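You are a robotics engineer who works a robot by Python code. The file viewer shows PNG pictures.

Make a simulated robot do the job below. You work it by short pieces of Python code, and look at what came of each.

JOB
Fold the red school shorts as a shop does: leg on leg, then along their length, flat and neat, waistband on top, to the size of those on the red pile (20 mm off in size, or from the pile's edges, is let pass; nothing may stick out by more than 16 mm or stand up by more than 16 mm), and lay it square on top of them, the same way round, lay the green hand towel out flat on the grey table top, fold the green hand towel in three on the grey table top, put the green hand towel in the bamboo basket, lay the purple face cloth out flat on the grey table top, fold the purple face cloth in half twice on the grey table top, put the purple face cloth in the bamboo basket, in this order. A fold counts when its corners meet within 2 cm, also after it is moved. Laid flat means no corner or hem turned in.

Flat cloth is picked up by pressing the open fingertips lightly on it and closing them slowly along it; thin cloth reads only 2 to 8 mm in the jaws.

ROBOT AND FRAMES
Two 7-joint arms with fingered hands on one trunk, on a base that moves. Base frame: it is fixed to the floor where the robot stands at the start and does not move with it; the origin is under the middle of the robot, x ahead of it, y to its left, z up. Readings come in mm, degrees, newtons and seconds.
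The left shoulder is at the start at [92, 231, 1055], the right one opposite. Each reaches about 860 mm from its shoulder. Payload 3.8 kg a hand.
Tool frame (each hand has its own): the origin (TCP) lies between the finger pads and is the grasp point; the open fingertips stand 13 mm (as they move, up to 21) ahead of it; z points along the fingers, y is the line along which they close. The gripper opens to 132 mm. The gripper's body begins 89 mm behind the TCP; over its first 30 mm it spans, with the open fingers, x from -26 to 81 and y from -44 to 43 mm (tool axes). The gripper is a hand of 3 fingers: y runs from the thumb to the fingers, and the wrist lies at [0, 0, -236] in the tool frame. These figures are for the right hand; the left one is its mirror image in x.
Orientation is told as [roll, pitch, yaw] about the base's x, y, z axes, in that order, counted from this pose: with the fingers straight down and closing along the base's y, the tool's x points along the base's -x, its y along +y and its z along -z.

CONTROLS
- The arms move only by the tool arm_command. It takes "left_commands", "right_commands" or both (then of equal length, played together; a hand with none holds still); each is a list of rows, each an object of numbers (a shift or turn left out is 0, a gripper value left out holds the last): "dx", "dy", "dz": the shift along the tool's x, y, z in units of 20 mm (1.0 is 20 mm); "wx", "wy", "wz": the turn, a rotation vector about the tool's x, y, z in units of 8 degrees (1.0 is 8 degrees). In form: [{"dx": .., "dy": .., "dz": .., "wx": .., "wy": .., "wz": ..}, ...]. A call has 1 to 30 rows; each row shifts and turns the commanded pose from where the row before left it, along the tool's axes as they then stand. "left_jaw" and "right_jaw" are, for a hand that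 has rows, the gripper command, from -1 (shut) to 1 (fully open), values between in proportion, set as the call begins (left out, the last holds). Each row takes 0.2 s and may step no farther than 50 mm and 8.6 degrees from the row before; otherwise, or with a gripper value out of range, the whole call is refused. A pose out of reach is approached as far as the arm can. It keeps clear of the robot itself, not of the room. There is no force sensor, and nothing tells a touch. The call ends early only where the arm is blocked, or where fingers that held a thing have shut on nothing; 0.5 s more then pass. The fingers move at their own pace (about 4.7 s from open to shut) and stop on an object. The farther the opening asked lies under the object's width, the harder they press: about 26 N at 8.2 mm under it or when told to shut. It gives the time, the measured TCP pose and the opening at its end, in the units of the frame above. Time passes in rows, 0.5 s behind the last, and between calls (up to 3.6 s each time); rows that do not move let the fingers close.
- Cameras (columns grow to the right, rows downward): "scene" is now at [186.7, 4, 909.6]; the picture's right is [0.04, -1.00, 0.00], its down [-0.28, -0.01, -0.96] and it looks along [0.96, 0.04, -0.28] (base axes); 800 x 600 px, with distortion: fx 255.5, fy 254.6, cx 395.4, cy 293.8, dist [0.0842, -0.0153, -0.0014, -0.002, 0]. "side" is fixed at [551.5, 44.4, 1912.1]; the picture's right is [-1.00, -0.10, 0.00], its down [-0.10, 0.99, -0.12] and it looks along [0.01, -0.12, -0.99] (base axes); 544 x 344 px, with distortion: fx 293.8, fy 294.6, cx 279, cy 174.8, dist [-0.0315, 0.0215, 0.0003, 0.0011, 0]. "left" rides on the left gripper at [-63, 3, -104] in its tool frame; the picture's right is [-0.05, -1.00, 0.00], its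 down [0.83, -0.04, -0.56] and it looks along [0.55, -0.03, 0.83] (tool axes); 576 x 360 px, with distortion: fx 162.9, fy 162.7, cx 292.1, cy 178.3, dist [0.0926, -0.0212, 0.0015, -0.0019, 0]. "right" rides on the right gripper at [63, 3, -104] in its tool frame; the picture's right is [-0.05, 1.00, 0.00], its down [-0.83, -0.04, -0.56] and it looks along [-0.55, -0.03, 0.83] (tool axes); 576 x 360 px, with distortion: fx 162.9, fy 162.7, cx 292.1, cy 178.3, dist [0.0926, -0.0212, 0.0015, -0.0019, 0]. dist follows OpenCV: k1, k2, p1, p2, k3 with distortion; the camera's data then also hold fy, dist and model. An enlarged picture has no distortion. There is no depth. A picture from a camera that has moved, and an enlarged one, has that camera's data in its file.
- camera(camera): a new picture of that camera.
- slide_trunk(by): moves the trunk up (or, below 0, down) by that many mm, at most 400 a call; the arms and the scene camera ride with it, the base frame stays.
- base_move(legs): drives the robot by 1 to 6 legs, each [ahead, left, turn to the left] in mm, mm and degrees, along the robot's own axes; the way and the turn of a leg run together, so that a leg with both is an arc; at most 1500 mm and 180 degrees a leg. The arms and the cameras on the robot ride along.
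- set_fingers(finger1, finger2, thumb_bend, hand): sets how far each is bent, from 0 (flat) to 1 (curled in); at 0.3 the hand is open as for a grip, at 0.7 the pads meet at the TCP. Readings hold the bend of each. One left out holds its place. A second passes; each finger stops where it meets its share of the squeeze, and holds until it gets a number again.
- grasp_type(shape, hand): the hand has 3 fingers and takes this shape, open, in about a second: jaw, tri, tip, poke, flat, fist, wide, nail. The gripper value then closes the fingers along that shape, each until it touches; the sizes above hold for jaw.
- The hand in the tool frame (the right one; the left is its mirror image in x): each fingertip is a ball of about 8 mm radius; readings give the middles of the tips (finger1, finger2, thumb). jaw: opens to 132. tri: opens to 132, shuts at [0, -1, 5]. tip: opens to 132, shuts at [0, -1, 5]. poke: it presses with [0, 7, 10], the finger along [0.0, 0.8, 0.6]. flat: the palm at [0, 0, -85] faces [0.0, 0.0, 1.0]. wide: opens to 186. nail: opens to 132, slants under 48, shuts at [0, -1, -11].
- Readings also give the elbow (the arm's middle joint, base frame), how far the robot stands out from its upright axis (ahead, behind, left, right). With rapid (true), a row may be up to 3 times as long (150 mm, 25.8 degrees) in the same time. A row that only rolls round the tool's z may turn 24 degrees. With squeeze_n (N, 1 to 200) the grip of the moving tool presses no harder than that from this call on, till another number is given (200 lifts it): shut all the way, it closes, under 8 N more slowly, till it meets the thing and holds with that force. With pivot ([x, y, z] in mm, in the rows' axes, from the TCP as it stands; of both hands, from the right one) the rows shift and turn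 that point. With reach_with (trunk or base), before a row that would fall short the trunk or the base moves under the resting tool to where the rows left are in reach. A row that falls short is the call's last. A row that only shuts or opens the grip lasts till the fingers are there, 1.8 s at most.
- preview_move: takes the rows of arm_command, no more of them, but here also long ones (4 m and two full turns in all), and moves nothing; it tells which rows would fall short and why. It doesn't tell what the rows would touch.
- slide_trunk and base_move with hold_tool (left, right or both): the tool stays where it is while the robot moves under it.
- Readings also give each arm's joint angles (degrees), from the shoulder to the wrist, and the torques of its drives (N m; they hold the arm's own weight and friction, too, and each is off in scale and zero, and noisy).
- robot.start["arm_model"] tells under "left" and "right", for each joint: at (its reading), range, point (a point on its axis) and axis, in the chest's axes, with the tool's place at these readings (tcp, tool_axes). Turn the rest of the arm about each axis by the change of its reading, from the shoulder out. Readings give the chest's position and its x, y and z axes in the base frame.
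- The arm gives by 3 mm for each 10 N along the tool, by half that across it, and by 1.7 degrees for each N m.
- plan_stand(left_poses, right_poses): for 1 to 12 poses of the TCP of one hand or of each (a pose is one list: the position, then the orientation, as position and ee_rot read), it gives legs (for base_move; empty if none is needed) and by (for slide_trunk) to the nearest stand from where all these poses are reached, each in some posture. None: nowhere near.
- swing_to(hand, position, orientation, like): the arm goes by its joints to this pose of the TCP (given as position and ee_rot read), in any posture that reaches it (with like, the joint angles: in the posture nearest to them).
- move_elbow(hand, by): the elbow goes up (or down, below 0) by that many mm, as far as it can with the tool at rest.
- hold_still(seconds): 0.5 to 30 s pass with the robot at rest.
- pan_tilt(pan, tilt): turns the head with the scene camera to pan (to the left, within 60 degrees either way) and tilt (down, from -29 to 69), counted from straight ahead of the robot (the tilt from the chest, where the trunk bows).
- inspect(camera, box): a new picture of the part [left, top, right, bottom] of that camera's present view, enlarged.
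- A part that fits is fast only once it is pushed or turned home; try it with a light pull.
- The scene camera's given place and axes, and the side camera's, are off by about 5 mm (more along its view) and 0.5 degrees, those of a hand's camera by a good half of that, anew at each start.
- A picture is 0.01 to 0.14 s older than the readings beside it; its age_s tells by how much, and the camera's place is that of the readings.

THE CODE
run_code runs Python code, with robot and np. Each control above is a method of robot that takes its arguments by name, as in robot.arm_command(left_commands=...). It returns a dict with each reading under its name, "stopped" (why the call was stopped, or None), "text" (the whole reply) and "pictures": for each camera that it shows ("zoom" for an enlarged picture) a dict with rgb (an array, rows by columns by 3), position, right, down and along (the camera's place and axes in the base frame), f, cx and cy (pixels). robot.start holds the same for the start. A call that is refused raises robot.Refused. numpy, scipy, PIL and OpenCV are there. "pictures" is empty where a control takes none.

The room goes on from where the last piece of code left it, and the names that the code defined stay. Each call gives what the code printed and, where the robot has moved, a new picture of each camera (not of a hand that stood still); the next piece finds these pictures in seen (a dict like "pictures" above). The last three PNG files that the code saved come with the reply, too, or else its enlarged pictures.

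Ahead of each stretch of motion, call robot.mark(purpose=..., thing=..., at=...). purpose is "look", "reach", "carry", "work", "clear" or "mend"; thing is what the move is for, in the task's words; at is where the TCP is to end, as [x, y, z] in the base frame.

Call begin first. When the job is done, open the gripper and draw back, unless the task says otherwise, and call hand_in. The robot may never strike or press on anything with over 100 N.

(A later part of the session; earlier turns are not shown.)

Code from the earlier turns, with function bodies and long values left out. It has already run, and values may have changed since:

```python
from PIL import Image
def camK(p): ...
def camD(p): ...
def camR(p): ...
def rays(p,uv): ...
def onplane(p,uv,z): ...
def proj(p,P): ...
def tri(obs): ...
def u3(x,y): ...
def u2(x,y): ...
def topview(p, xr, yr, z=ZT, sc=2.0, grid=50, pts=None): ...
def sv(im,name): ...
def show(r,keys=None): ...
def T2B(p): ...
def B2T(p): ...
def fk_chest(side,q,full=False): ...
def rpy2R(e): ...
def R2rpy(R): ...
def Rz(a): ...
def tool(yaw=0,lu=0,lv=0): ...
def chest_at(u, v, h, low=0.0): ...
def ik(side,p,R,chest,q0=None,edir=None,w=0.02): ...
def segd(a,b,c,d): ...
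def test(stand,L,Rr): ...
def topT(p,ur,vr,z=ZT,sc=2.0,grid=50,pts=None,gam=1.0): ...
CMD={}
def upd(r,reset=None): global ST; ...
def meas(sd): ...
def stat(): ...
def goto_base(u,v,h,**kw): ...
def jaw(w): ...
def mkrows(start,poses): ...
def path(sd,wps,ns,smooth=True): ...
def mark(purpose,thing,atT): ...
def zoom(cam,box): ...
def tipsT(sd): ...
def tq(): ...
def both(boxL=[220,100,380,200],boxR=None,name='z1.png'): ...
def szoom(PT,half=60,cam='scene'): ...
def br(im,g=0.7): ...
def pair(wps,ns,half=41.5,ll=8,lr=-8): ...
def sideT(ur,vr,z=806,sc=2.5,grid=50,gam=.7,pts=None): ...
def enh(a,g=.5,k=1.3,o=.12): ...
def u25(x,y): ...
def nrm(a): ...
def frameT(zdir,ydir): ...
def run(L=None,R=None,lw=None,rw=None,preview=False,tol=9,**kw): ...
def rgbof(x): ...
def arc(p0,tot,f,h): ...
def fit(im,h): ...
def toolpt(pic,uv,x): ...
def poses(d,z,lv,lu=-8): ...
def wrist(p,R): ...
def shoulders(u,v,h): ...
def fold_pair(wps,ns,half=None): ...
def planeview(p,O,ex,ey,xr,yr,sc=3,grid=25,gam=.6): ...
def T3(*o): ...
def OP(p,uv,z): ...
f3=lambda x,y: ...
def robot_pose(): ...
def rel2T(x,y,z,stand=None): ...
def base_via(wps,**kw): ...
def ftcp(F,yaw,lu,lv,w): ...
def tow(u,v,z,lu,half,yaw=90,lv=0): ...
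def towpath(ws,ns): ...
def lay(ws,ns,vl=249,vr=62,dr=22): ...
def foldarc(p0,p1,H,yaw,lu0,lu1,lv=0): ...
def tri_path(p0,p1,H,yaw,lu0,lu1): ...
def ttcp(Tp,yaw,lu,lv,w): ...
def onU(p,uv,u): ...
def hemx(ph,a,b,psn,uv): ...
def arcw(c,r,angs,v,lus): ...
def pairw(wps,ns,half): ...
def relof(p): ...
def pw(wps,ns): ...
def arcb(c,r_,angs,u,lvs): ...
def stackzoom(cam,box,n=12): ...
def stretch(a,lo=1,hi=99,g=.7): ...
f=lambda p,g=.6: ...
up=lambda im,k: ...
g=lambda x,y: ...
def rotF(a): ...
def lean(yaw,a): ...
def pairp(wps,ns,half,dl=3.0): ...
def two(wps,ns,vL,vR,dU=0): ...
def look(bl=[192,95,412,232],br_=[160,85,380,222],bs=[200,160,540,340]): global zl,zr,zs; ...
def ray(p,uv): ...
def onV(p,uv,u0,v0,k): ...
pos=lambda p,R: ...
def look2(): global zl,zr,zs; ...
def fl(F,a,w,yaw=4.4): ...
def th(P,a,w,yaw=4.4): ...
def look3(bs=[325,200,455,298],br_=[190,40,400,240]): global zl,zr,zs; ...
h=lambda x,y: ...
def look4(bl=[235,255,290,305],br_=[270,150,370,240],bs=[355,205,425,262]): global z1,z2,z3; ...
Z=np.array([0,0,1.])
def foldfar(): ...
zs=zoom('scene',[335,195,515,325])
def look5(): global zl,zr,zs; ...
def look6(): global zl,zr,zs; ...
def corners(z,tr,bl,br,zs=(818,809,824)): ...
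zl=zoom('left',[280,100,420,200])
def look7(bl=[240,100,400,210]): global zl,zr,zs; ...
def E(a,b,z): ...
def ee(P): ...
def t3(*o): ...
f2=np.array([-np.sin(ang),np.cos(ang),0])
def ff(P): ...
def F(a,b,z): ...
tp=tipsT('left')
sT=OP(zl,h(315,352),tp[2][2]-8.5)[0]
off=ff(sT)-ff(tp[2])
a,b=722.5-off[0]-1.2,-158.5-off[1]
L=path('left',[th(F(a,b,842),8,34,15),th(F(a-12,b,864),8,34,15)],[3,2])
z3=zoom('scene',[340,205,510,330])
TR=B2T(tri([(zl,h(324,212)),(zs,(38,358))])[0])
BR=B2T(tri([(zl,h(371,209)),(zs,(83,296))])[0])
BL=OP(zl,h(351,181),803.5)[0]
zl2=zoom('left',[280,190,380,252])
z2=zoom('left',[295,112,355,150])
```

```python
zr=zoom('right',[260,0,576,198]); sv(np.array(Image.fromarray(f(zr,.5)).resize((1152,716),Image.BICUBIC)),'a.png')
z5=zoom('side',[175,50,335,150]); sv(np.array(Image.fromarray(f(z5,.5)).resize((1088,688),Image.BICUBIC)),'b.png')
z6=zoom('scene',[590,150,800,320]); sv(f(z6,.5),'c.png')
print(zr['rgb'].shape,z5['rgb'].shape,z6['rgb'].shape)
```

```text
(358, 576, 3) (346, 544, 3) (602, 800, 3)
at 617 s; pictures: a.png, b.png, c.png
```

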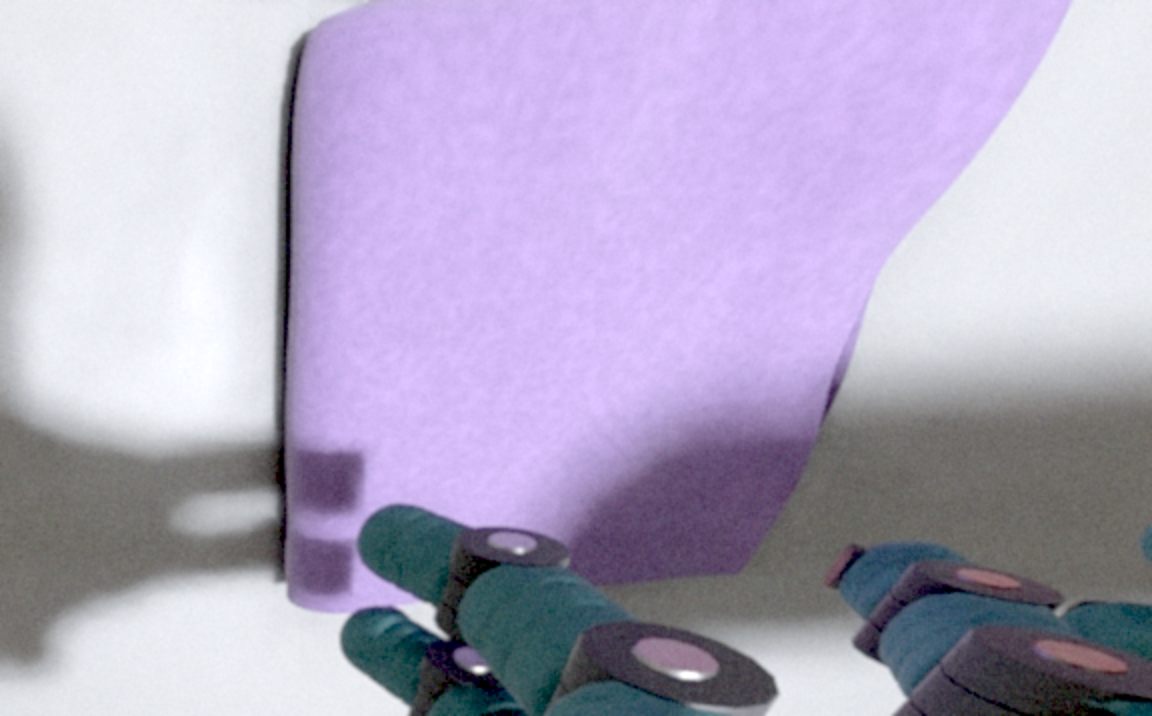

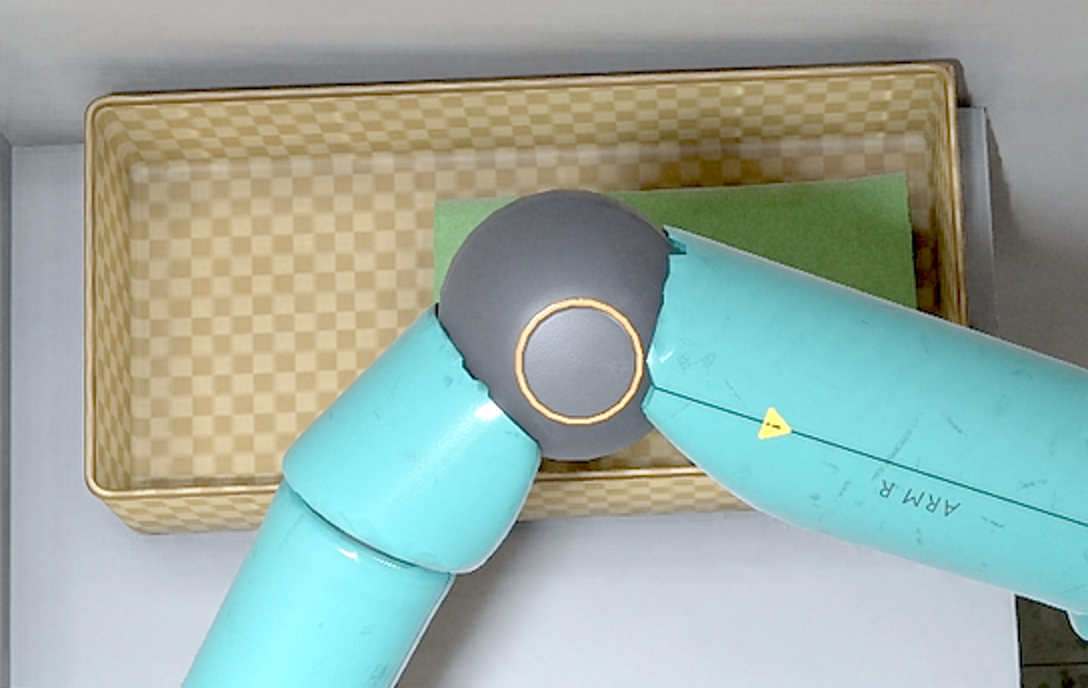

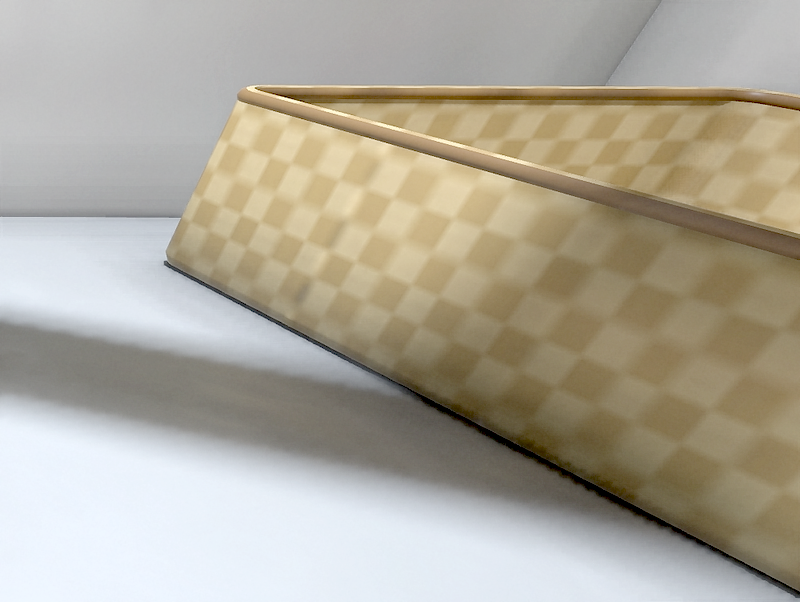

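```python
tp=tipsT('right')
for q,t in zip(((400,545),(378,640)),tp): print(ff(t),'seen',ff(OP(zr,h(*q),t[2])[0]))
for q,z in (((308,35),812),((296,130),812),((290,300),812),((287,450),814),((287,595),818)): print('nose',ff(OP(zr,h(*q),z)[0]))
for n,q,z in (('rim far-right',(92,102),875),('rim far-left',(92,492),875),('rim right mid',(440,84),875),('rim left',(250,491),875),('floor far-right',(135,170),805.5),('floor right mid',(440,155),805.5),('floor far',(132,480),805.5),('outer bottom left',(200,533),800),('towel far-right',(436,201),830),('towel far',(437,300),830),('wall',(30,145),799.5)):
    print(n,OP(z5,h(*q),z)[0])
for P,a_ in (((783,-400,985),5),((783,-410,935),15),((783,-470,880),10),((783,-530,832),0)):
    print(P); test((223.6,2.2,0.4),((600,260,930),lean(10,0)),(P,lean(0,a_)))
```

```text
[ 690.7 -277.8  867.5] seen [ 691.3 -272.   867.5]
[ 714.9 -277.5  866.9] seen [ 714.8 -271.6  866.9]
nose [ 605.  -284.9  812. ]
nose [ 619.3 -285.6  812. ]
nose [ 650.7 -283.4  812. ]
nose [ 686.2 -280.7  814. ]
nose [ 729.6 -277.1  818. ]
rim far-right [ 870.4 -594.   875. ]
rim far-left [ 871.1 -371.3  875. ]
rim right mid [ 677.7 -596.6  875. ]
rim left [ 785.9 -368.3  875. ]
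floor far-right [ 866.6 -588.3  805.5]
floor right mid [ 687.2 -590.1  805.5]
floor far [ 869.4 -400.1  805.5]
outer bottom left [ 831.9 -368.7  800. ]
towel far-right [ 687.2 -550.1  830. ]
towel far [ 688.  -490.7  830. ]
wall [ 930.3 -609.5  799.5]
(783, -400, 985)
  left err 0.0 [ 122.   75. -124.  123.  -79.   56.  -20.] elbow [ 451.  462. 1329.] wrist [ 600.  260. 1166.] headdist 374
  right err 0.1 [ 111.   69. -119.   64.  128.  -73.  -84.] elbow [ 492. -433. 1291.] wrist [ 783. -421. 1220.] headdist 511
  armdist 469
(783, -410, 935)
  left err 0.0 [ 122.   75. -124.  123.  -79.   56.  -20.] elbow [ 451.  462. 1329.] wrist [ 600.  260. 1166.] headdist 374
  right err 0.1 [ 101.   68. -117.   56.  140.  -71.  -97.] elbow [ 499. -441. 1252.] wrist [ 783. -471. 1163.] headdist 505
  armdist 470
(783, -470, 880)
  left err 0.0 [ 122.   75. -124.  123.  -79.   56.  -20.] elbow [ 451.  462. 1329.] wrist [ 600.  260. 1166.] headdist 374
  right err 0.2 [  92.   64. -114.   44.  138.  -70. -104.] elbow [ 508. -438. 1207.] wrist [ 783. -511. 1113.] headdist 493
  armdist 471
(783, -530, 832)
  left err 0.0 [ 122.   75. -124.  123.  -79.   56.  -20.] elbow [ 451.  462. 1329.] wrist [ 600.  260. 1166.] headdist 374
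  right err 0.4 [  83.   58. -111.   31.  130.  -68. -107.] elbow [ 518. -425. 1161.] wrist [ 782. -530. 1068.] headdist 475
  armdist 472
at 617 s; pictures: none, as the robot has not moved
```

```python
YW=21
FP=F(670,-250,0); print(FP)
mark('reach','purple face cloth',F(671,-265,822))
L=path('left',[(np.array([705,115,895]),lean(14,5)),(np.array([655,235,930]),lean(10,0))],[4,7])
R=path('right',[fl(F(690,-266,868),6,65,19),fl(FP+Z*850,12,42,YW),fl(FP+Z*833,14,36,YW)],[4,4,3])
run(L,R,rw=36); stat(); print([ff(t) for t in tipsT('right')])
zr=zoom('right',[190,60,490,246]); sv(np.array(Image.fromarray(f(zr,.5)).resize((1152,716),Image.BICUBIC)),'a.png')
z3=zoom('scene',[340,205,520,335]); sv(f(z3,.5),'b.png')
print(robot.start['arm_model']['right'].keys() if isinstance(robot.start['arm_model']['right'],dict) else '')
```

```text
[714.2 -37.    0. ]
left T [656.  234.8 930.4] rpyT [-0.2 -0.2 10.2] w 34.7 err [ 1.  -0.2  0.4] elbow [ 496.  488. 1180.] q [106.  80. -74. 120. -80.  86. -16.]
right T [724.1 -61.9 830.9] rpyT [14.1  0.  21.1] w 35.4 err [ 0.5 -0.2 -0.7] elbow [ 595. -330. 1204.] q [ 124.   51. -113.   94.  121.  -51.  -58.]
robot T [223.5   2.2] 0.4 chest z 1110.9 t 620.1 stopped None
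[array([ 658.2, -251.2,  832.5]), array([ 681.7, -249.2,  831.6]), array([ 673.9, -302.2,  819.9])]
dict_keys(['at', 'range', 'point', 'axis', 'slides', 'tcp', 'tool_axes'])
at 620 s; pictures: scene, right, left, side, a.png, b.png
```

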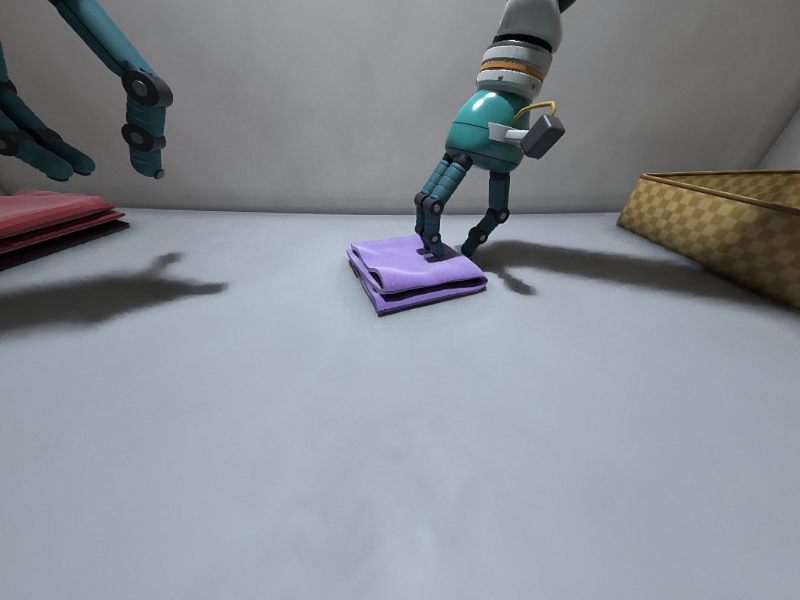

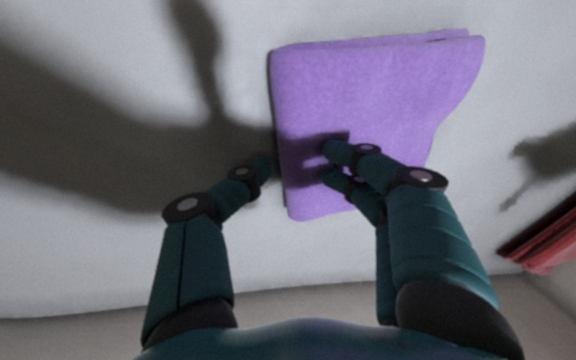

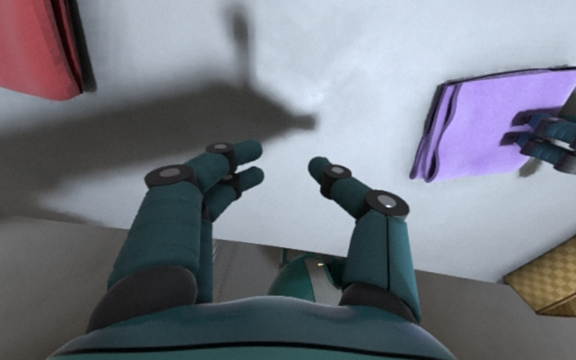

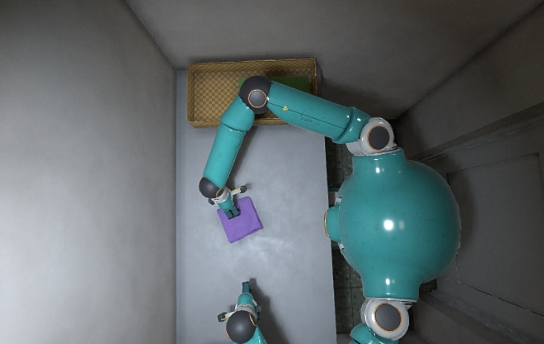

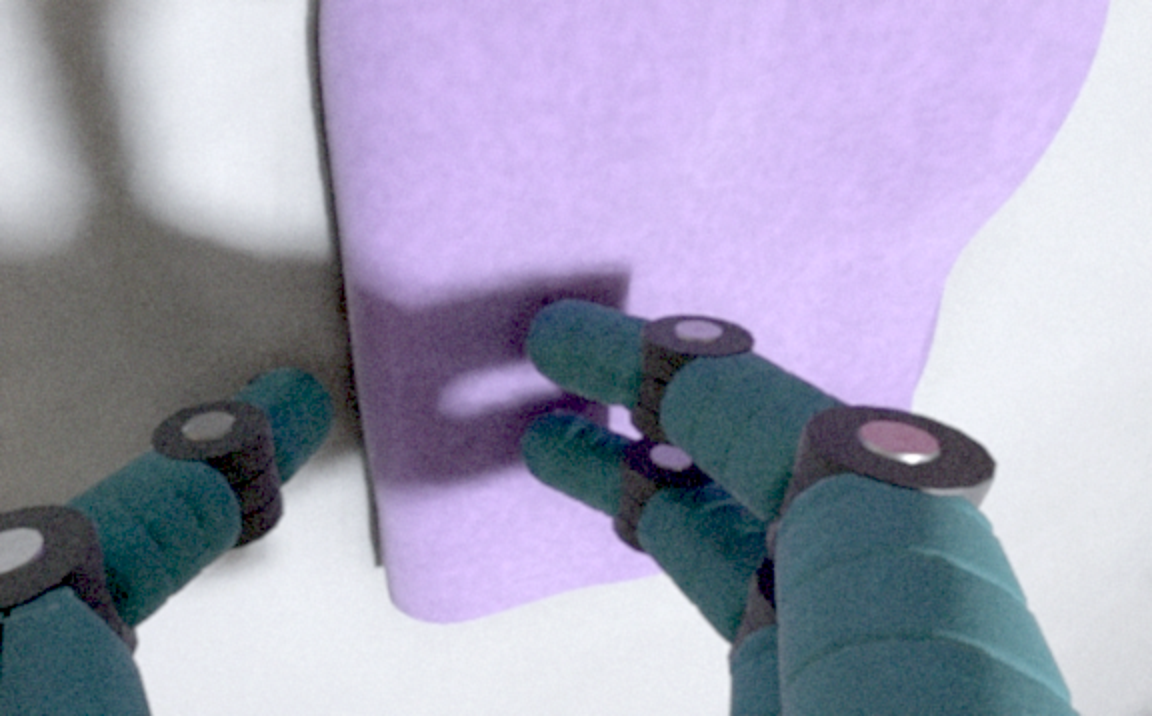

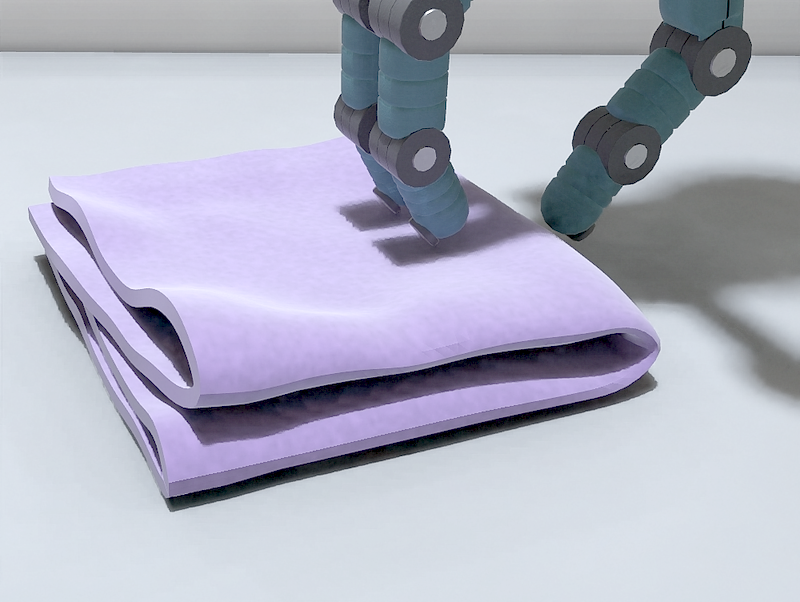

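```python
z7=zoom('left',[400,62,490,118]); sv(np.array(Image.fromarray(f(z7,.5)).resize((1152,716),Image.BICUBIC)),'a.png')
z8=zoom('left',[380,55,576,195]); sv(np.array(Image.fromarray(f(z8,.5)).resize((1152,716),Image.BICUBIC)),'b.png')
print(robot.start['arm_model']['right']['range'])
```

```text
[[-66.0, 170.0], [-23.0, 147.0], [-147.0, 147.0], [2.0, 144.0], [-164.0, 164.0], [-115.0, 115.0], [-172.0, 172.0]]
at 620 s; pictures: a.png, b.png
```

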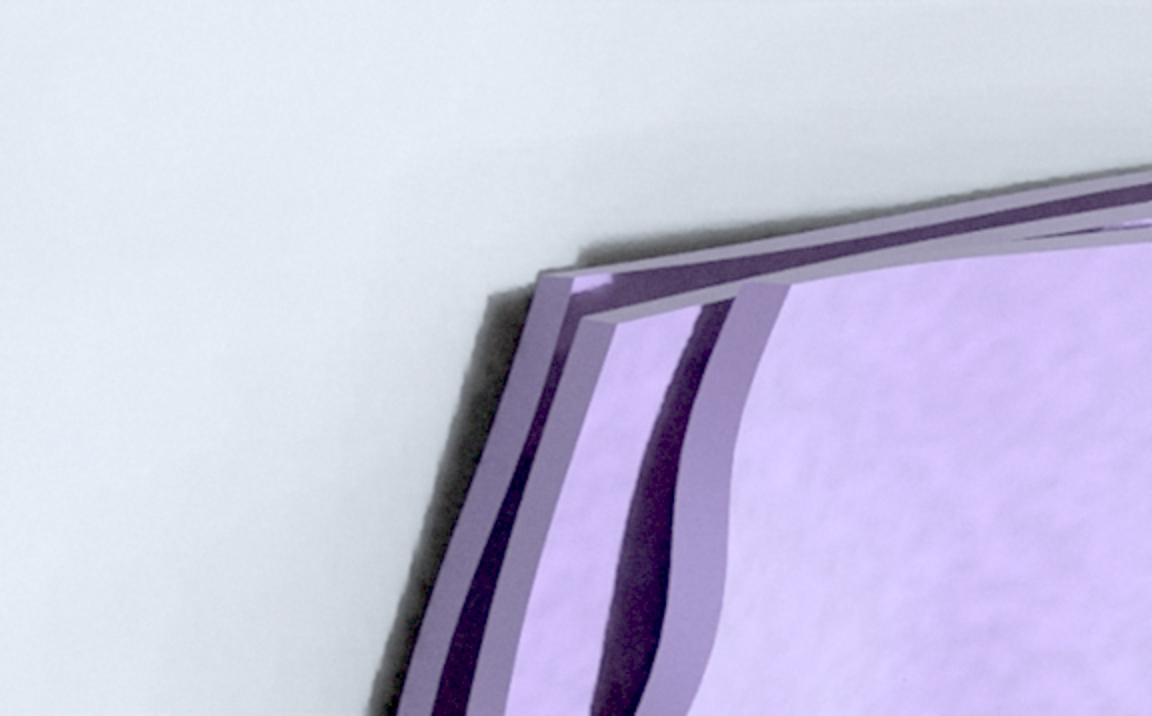

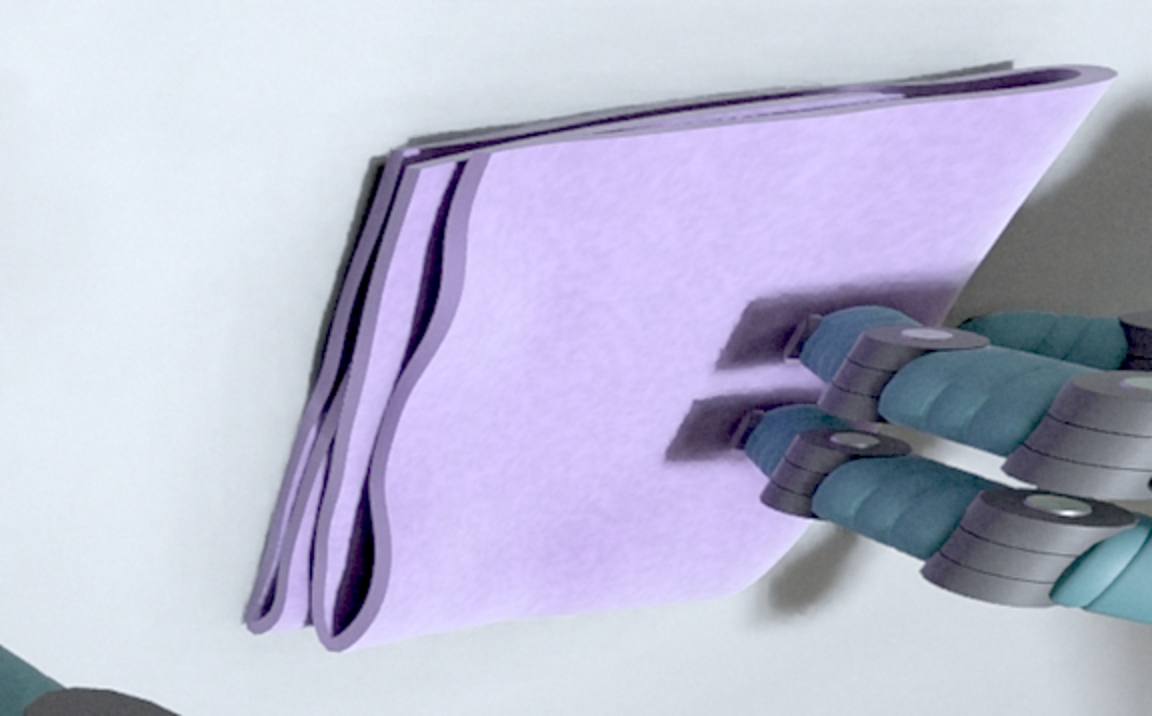

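```python
FP=F(670,-250.5,0)
R=path('right',[fl(FP+Z*825,13,36,YW)],[3])
run(None,R); print([ff(t) for t in tipsT('right')])
R=path('right',[fl(FP+Z*825,20,16,YW),fl(FP+Z*826,21,8,YW),fl(FP+Z*826,21,8,YW)],[4,2,2],smooth=False)
run(None,R,rw=0); stat(); print([ff(t) for t in tipsT('right')])
zr=zoom('right',[190,60,490,246]); sv(np.array(Image.fromarray(f(zr,.5)).resize((1152,716),Image.BICUBIC)),'a.png')
z3=zoom('scene',[340,205,520,335]); sv(f(z3,.5),'b.png')
z8=zoom('left',[380,55,576,195]); sv(np.array(Image.fromarray(f(z8,.5)).resize((1152,716),Image.BICUBIC)),'c.png')
```

```text
[array([ 658.5, -251.3,  825.2]), array([ 682. , -249.3,  824.4]), array([ 674.2, -302.5,  813.7])]
left T [655.9 234.7 930.6] rpyT [ 0.  -0.1 10.3] w 34.7 err [ 0.9 -0.3  0.6] elbow [ 497.  488. 1180.] q [106.  80. -74. 120. -80.  86. -16.]
right T [718.8 -49.9 826.3] rpyT [21.1  0.  21.1] w 4.3 err [-0.1 -0.4 -0.1] elbow [ 594. -345. 1183.] q [ 118.   53. -108.   93.  124.  -50.  -63.]
robot T [223.6   2.2] 0.4 chest z 1110.9 t 623.1 stopped None
[array([ 658.7, -252.5,  823. ]), array([ 682.4, -250.7,  824.2]), array([ 671.9, -275.6,  817.3])]
at 623 s; pictures: scene, right, side, a.png, b.png, c.png
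```

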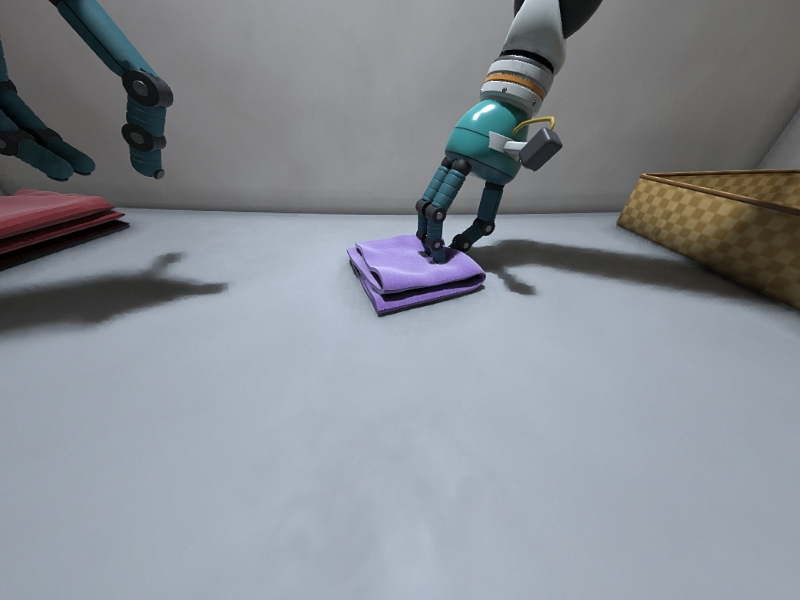

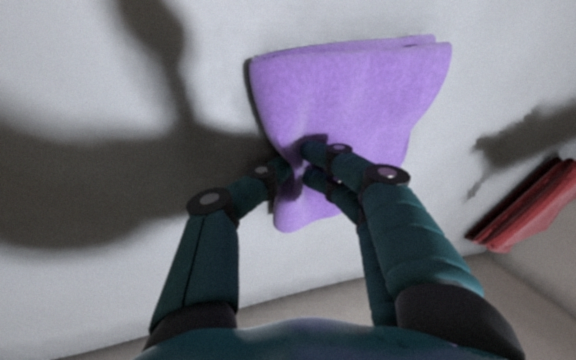

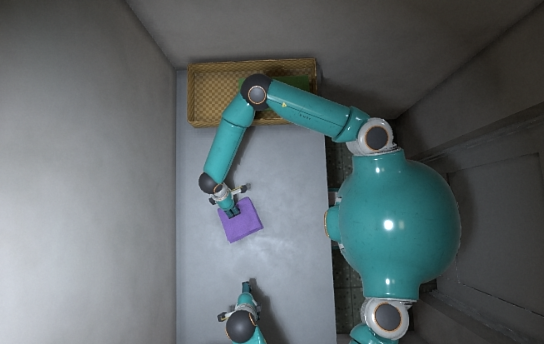

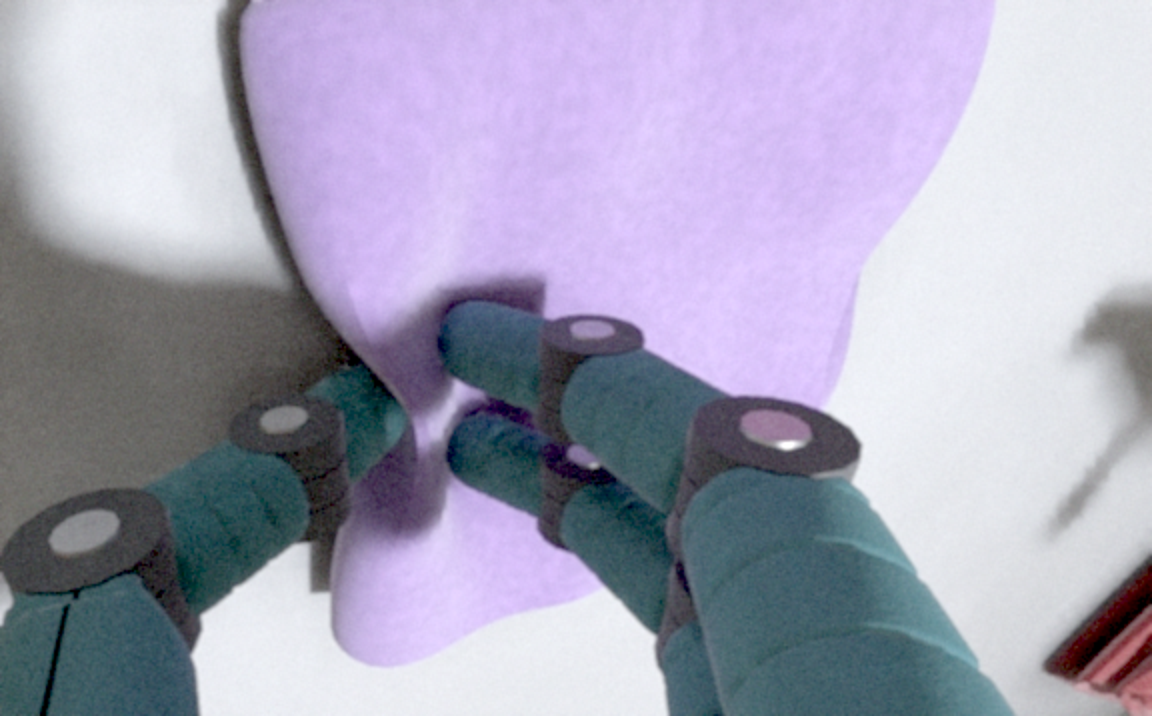

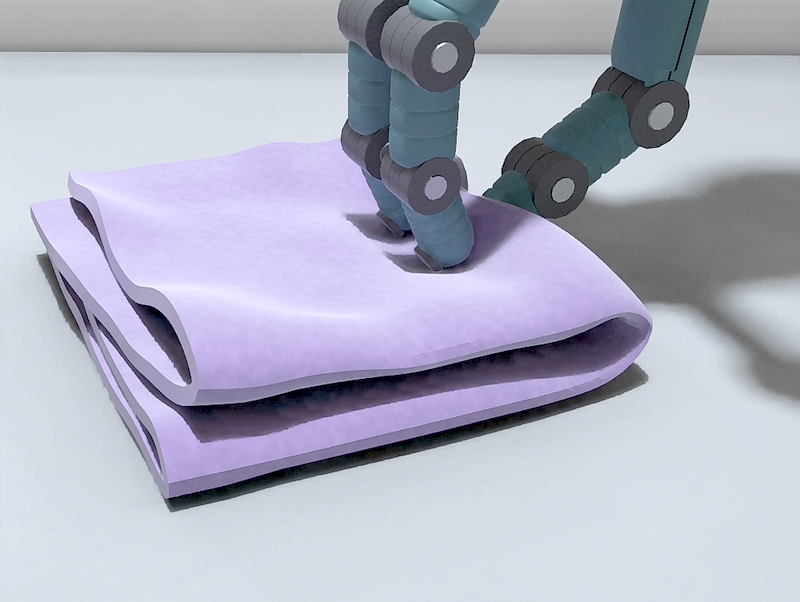

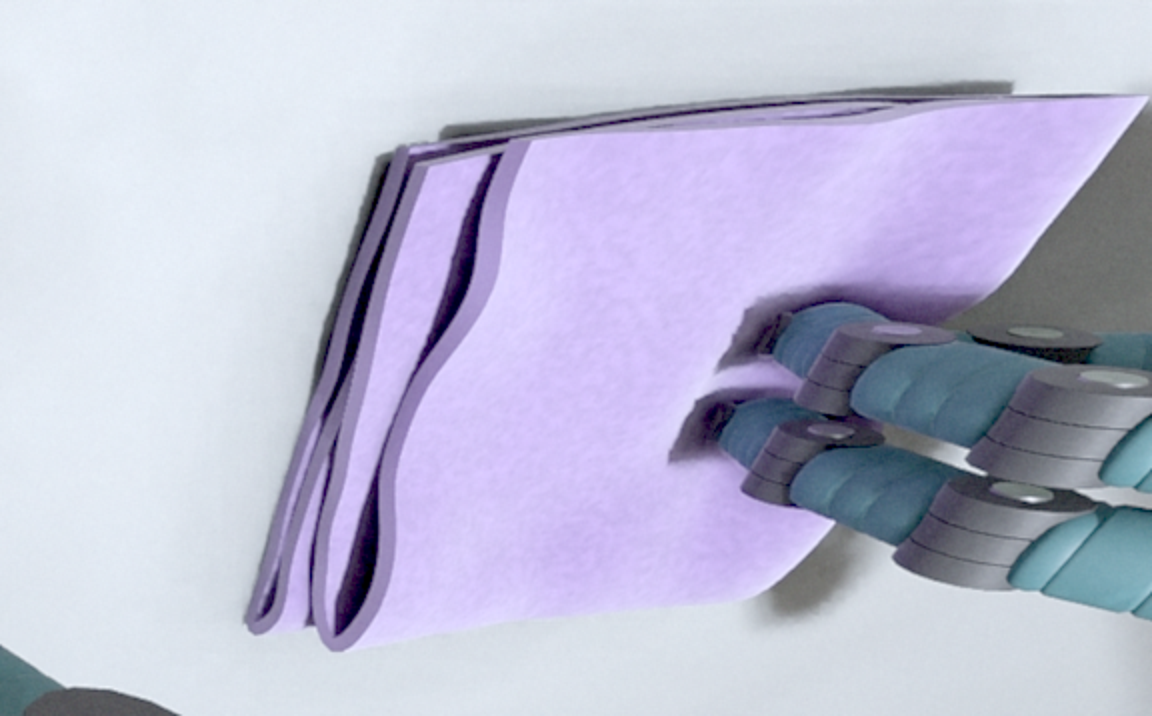

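```python
pr=B2T(CMD['right'][0])
mark('carry','purple face cloth',(778,-530,832))
R=path('right',[(pr+Z*12+f2*2,None),(pr+Z*48+f2*6,lean(YW,20))],[2,4])
run(None,R); stat(); print([ff(t) for t in tipsT('right')])
zr=zoom('right',[190,60,490,246]); sv(np.array(Image.fromarray(f(zr,.5)).resize((1152,716),Image.BICUBIC)),'a.png')
z3=zoom('scene',[340,170,540,335]); sv(f(z3,.5),'b.png')
z8=zoom('left',[380,55,576,195]); sv(np.array(Image.fromarray(f(z8,.5)).resize((1152,716),Image.BICUBIC)),'c.png')
```

```text
left T [656.  234.6 930.6] rpyT [ 0.  -0.1 10.3] w 34.7 err [ 1.  -0.4  0.6] elbow [ 497.  488. 1179.] q [106.  80. -74. 120. -80.  86. -16.]
right T [717.  -44.  873.3] rpyT [20.4  0.2 21. ] w 3.6 err [-0.2 -0.2 -1.1] elbow [ 587. -345. 1210.] q [ 124.   54. -107.   95.  127.  -54.  -61.]
robot T [223.6   2.2] 0.4 chest z 1110.3 t 624.9 stopped None
[array([ 658. , -247.3,  871.7]), array([ 681.4, -246. ,  870.6]), array([ 671.2, -268.3,  864.5])]
at 625 s; pictures: scene, right, side, a.png, b.png, c.png
```

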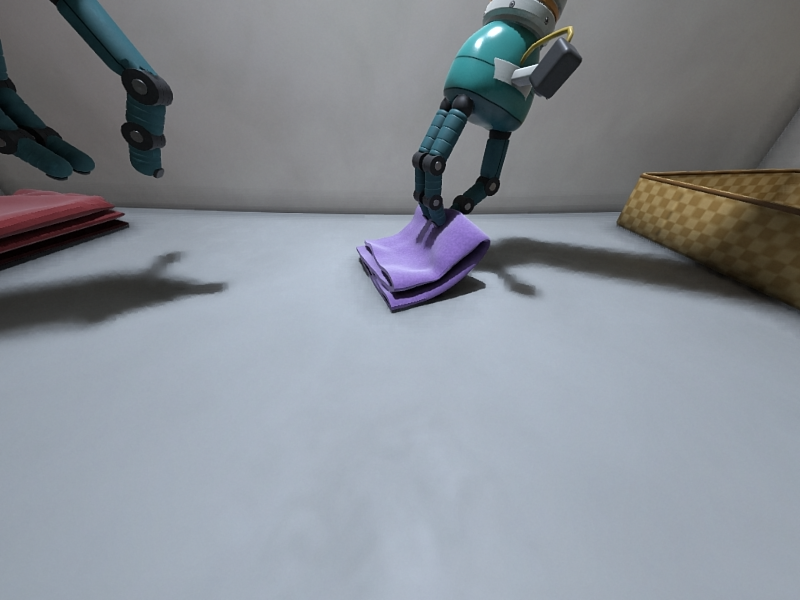

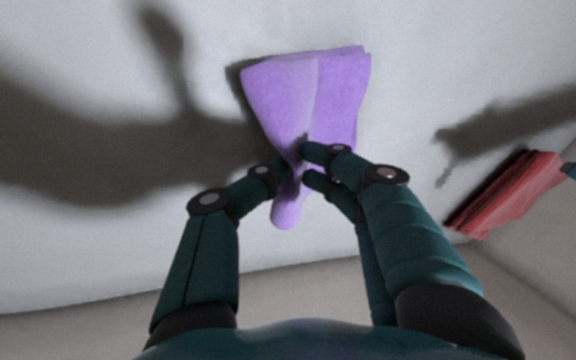

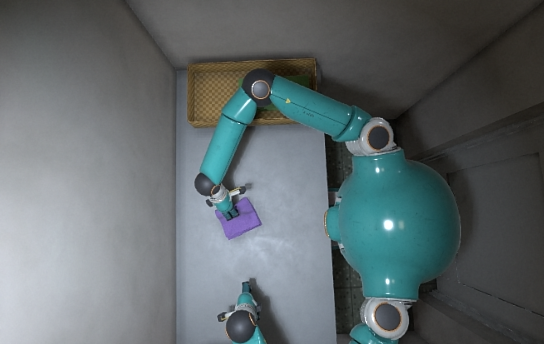

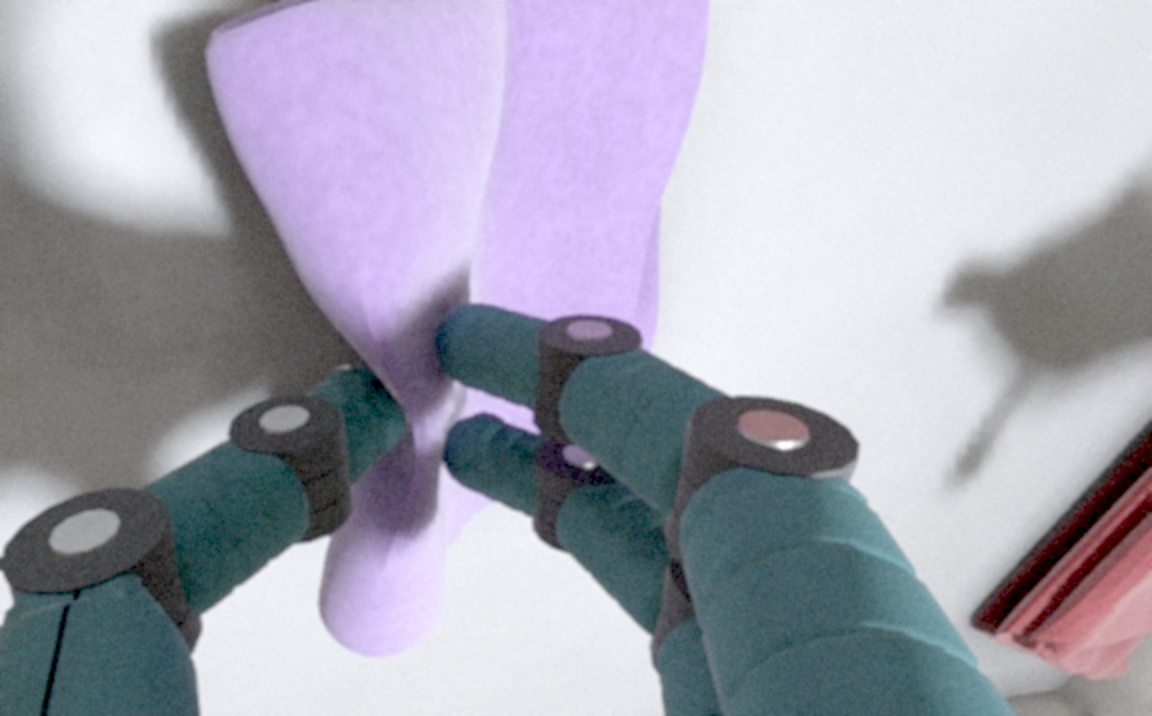

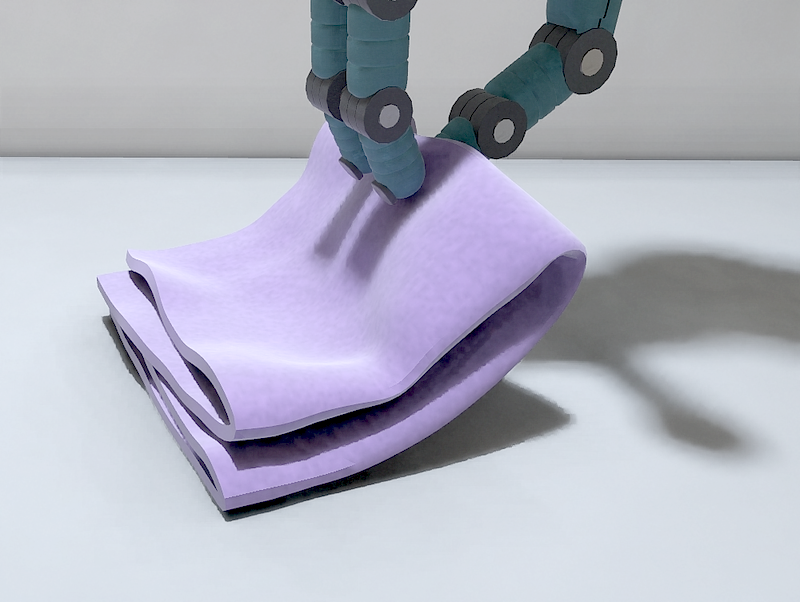

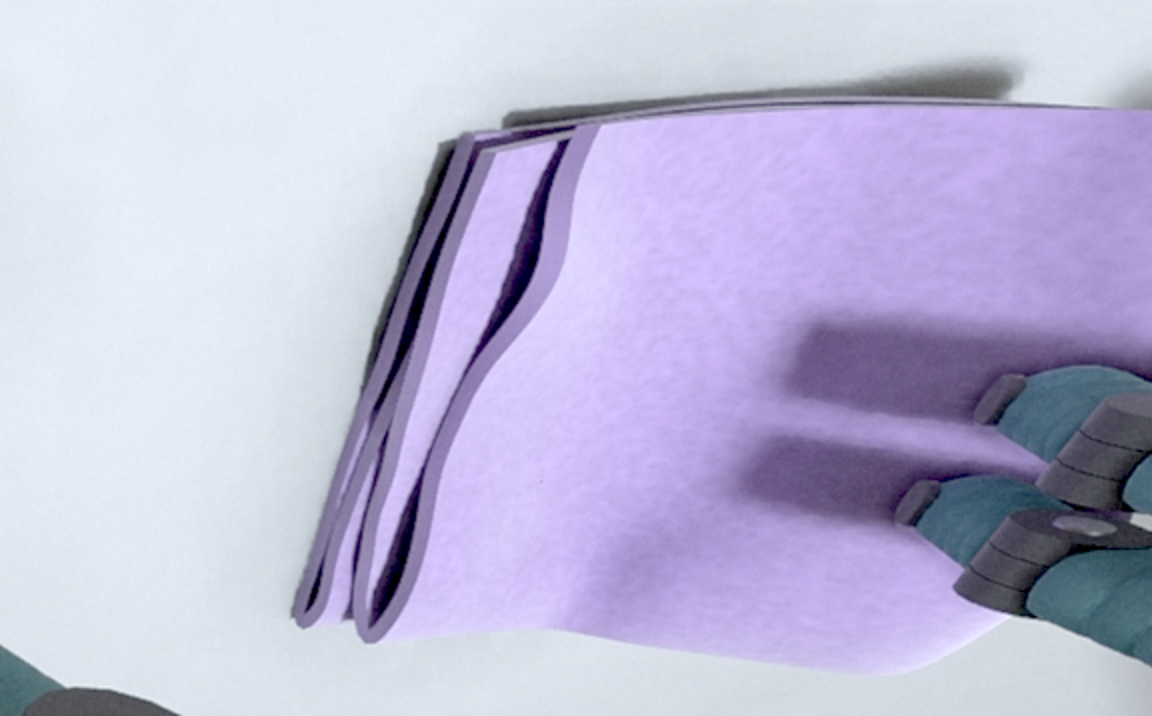

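```python
R=path('right',[(np.array([718,-42,925.]),lean(20,17)),(np.array([728,-75,985.]),lean(16,12)),(np.array([745,-150,1022.]),lean(11,10))],[4,4,5])
run(None,R); stat()
z3=zoom('scene',[400,40,620,260]); sv(f(z3,.5),'b.png')
pl=robot.camera(camera='left')['pictures']['left']; sv(np.array(Image.fromarray(f(pl,.5)).resize((1152,720),Image.BICUBIC)),'c.png')
zr=zoom('right',[190,60,490,246]); sv(np.array(Image.fromarray(f(zr,.5)).resize((1152,716),Image.BICUBIC)),'a.png')
```

```text
left T [656.2 234.8 930.5] rpyT [ 0.  -0.1 10.3] w 34.7 err [ 1.2 -0.2  0.5] elbow [ 497.  488. 1179.] q [106.  80. -74. 120. -80.  87. -16.]
right T [ 745.8 -150.1 1021.7] rpyT [10.   0.  10.9] w 3.5 err [ 0.8 -0.1 -0.3] elbow [ 530. -387. 1284.] q [ 140.   66. -109.   91.  128.  -76.  -56.]
robot T [223.6   2.2] 0.4 chest z 1110.1 t 628.0 stopped None
at 630 s; pictures: scene, right, side, b.png, c.png, a.png
```

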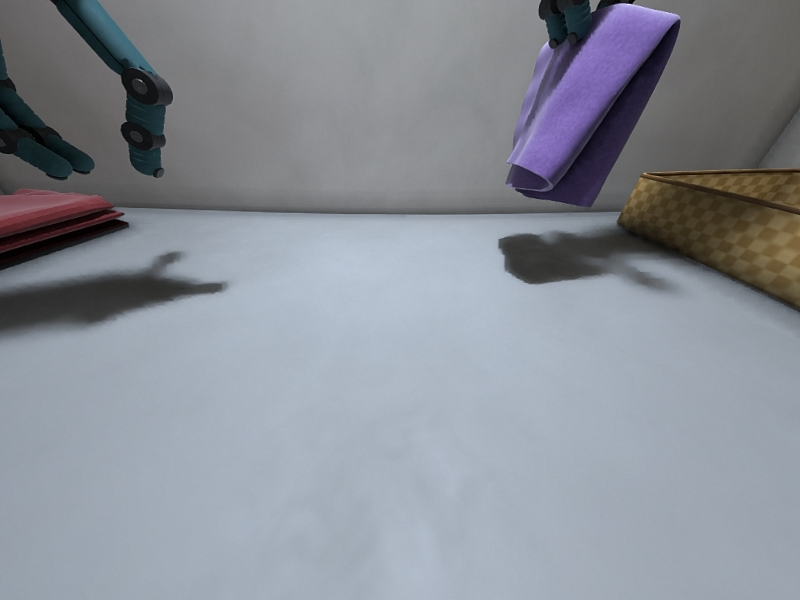

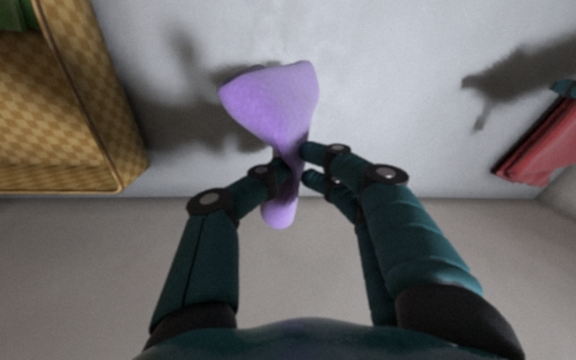

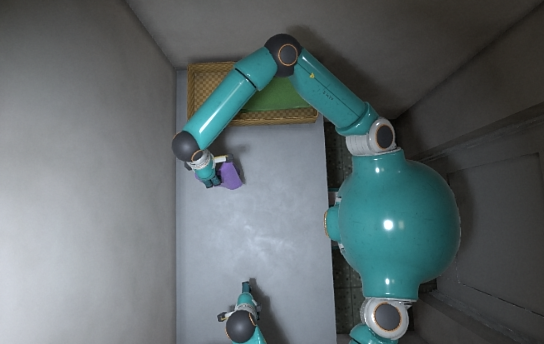

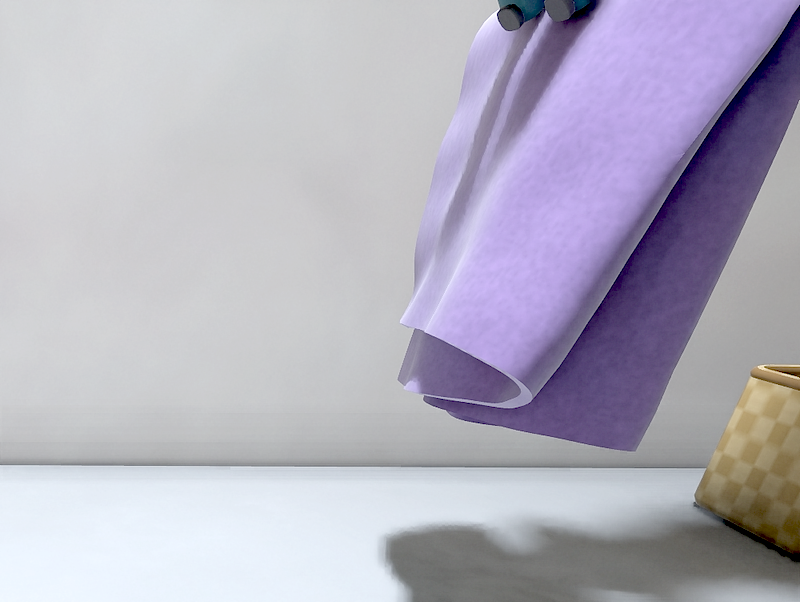

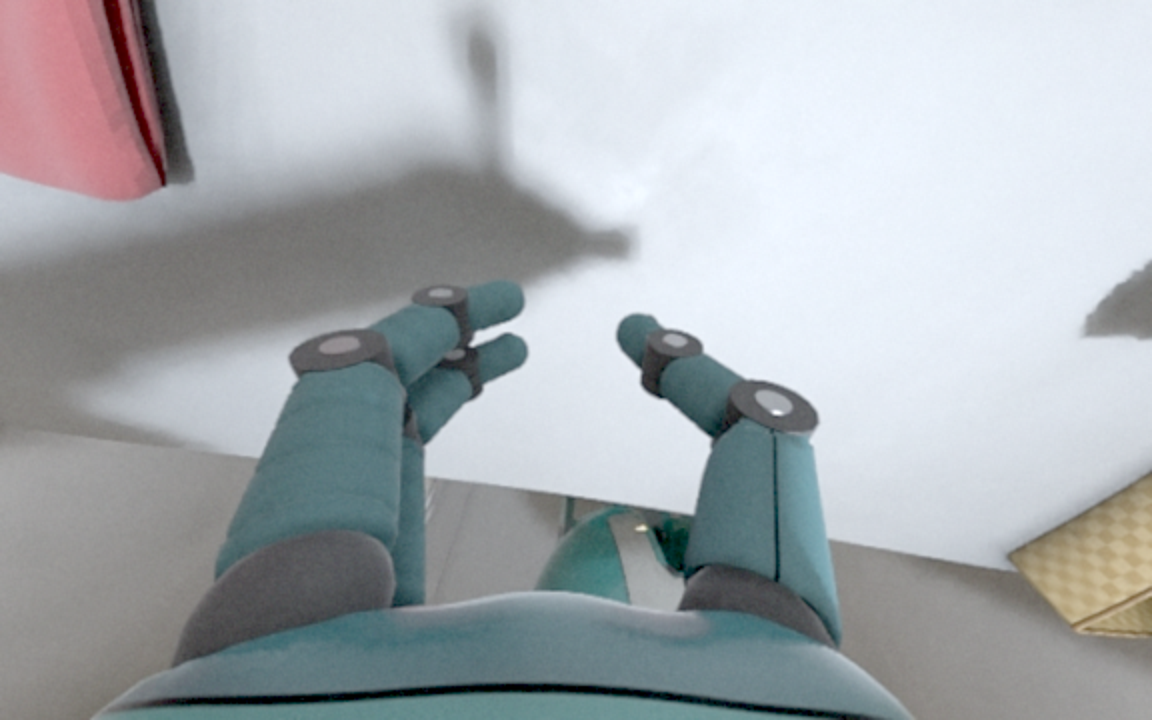

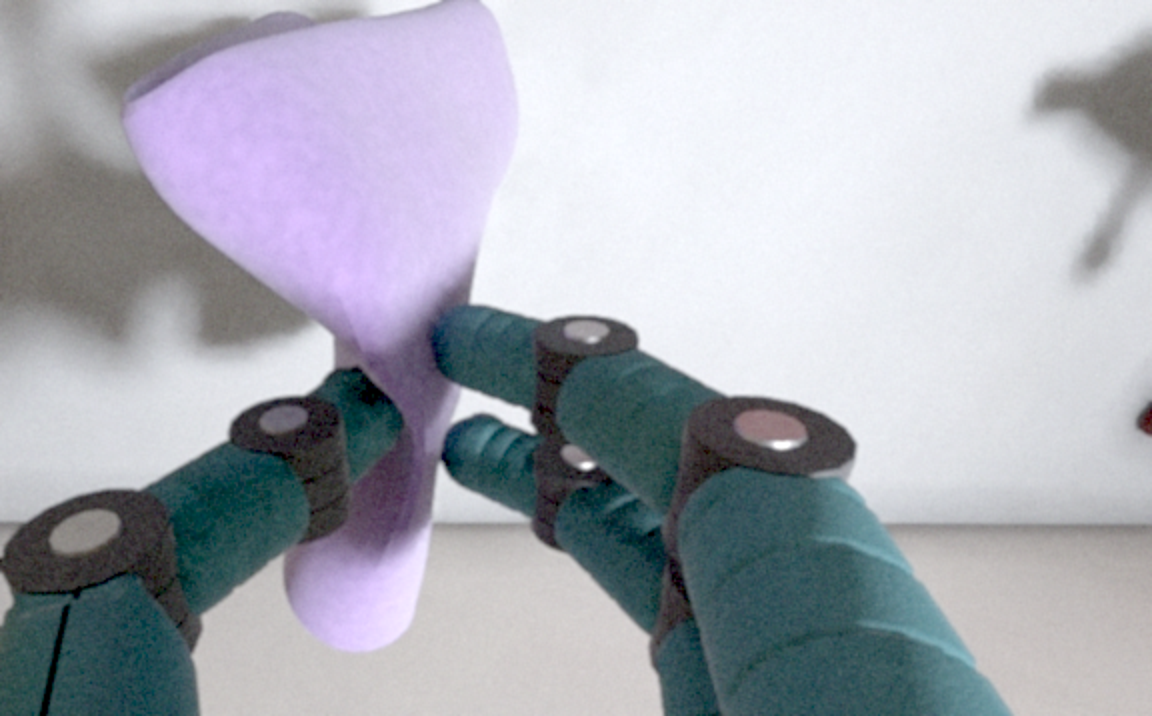

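```python
z3=zoom('scene',[495,135,615,225]); sv(f(z3,.5),'b.png')
z5=zoom('side',[190,135,270,195]); sv(np.array(Image.fromarray(f(z5,.5)).resize((1088,688),Image.BICUBIC)),'c.png')
zr=zoom('right',[190,40,390,165]); sv(np.array(Image.fromarray(f(zr,.5)).resize((1152,716),Image.BICUBIC)),'a.png')
```

```text
at 630 s; pictures: b.png, c.png, a.png
```

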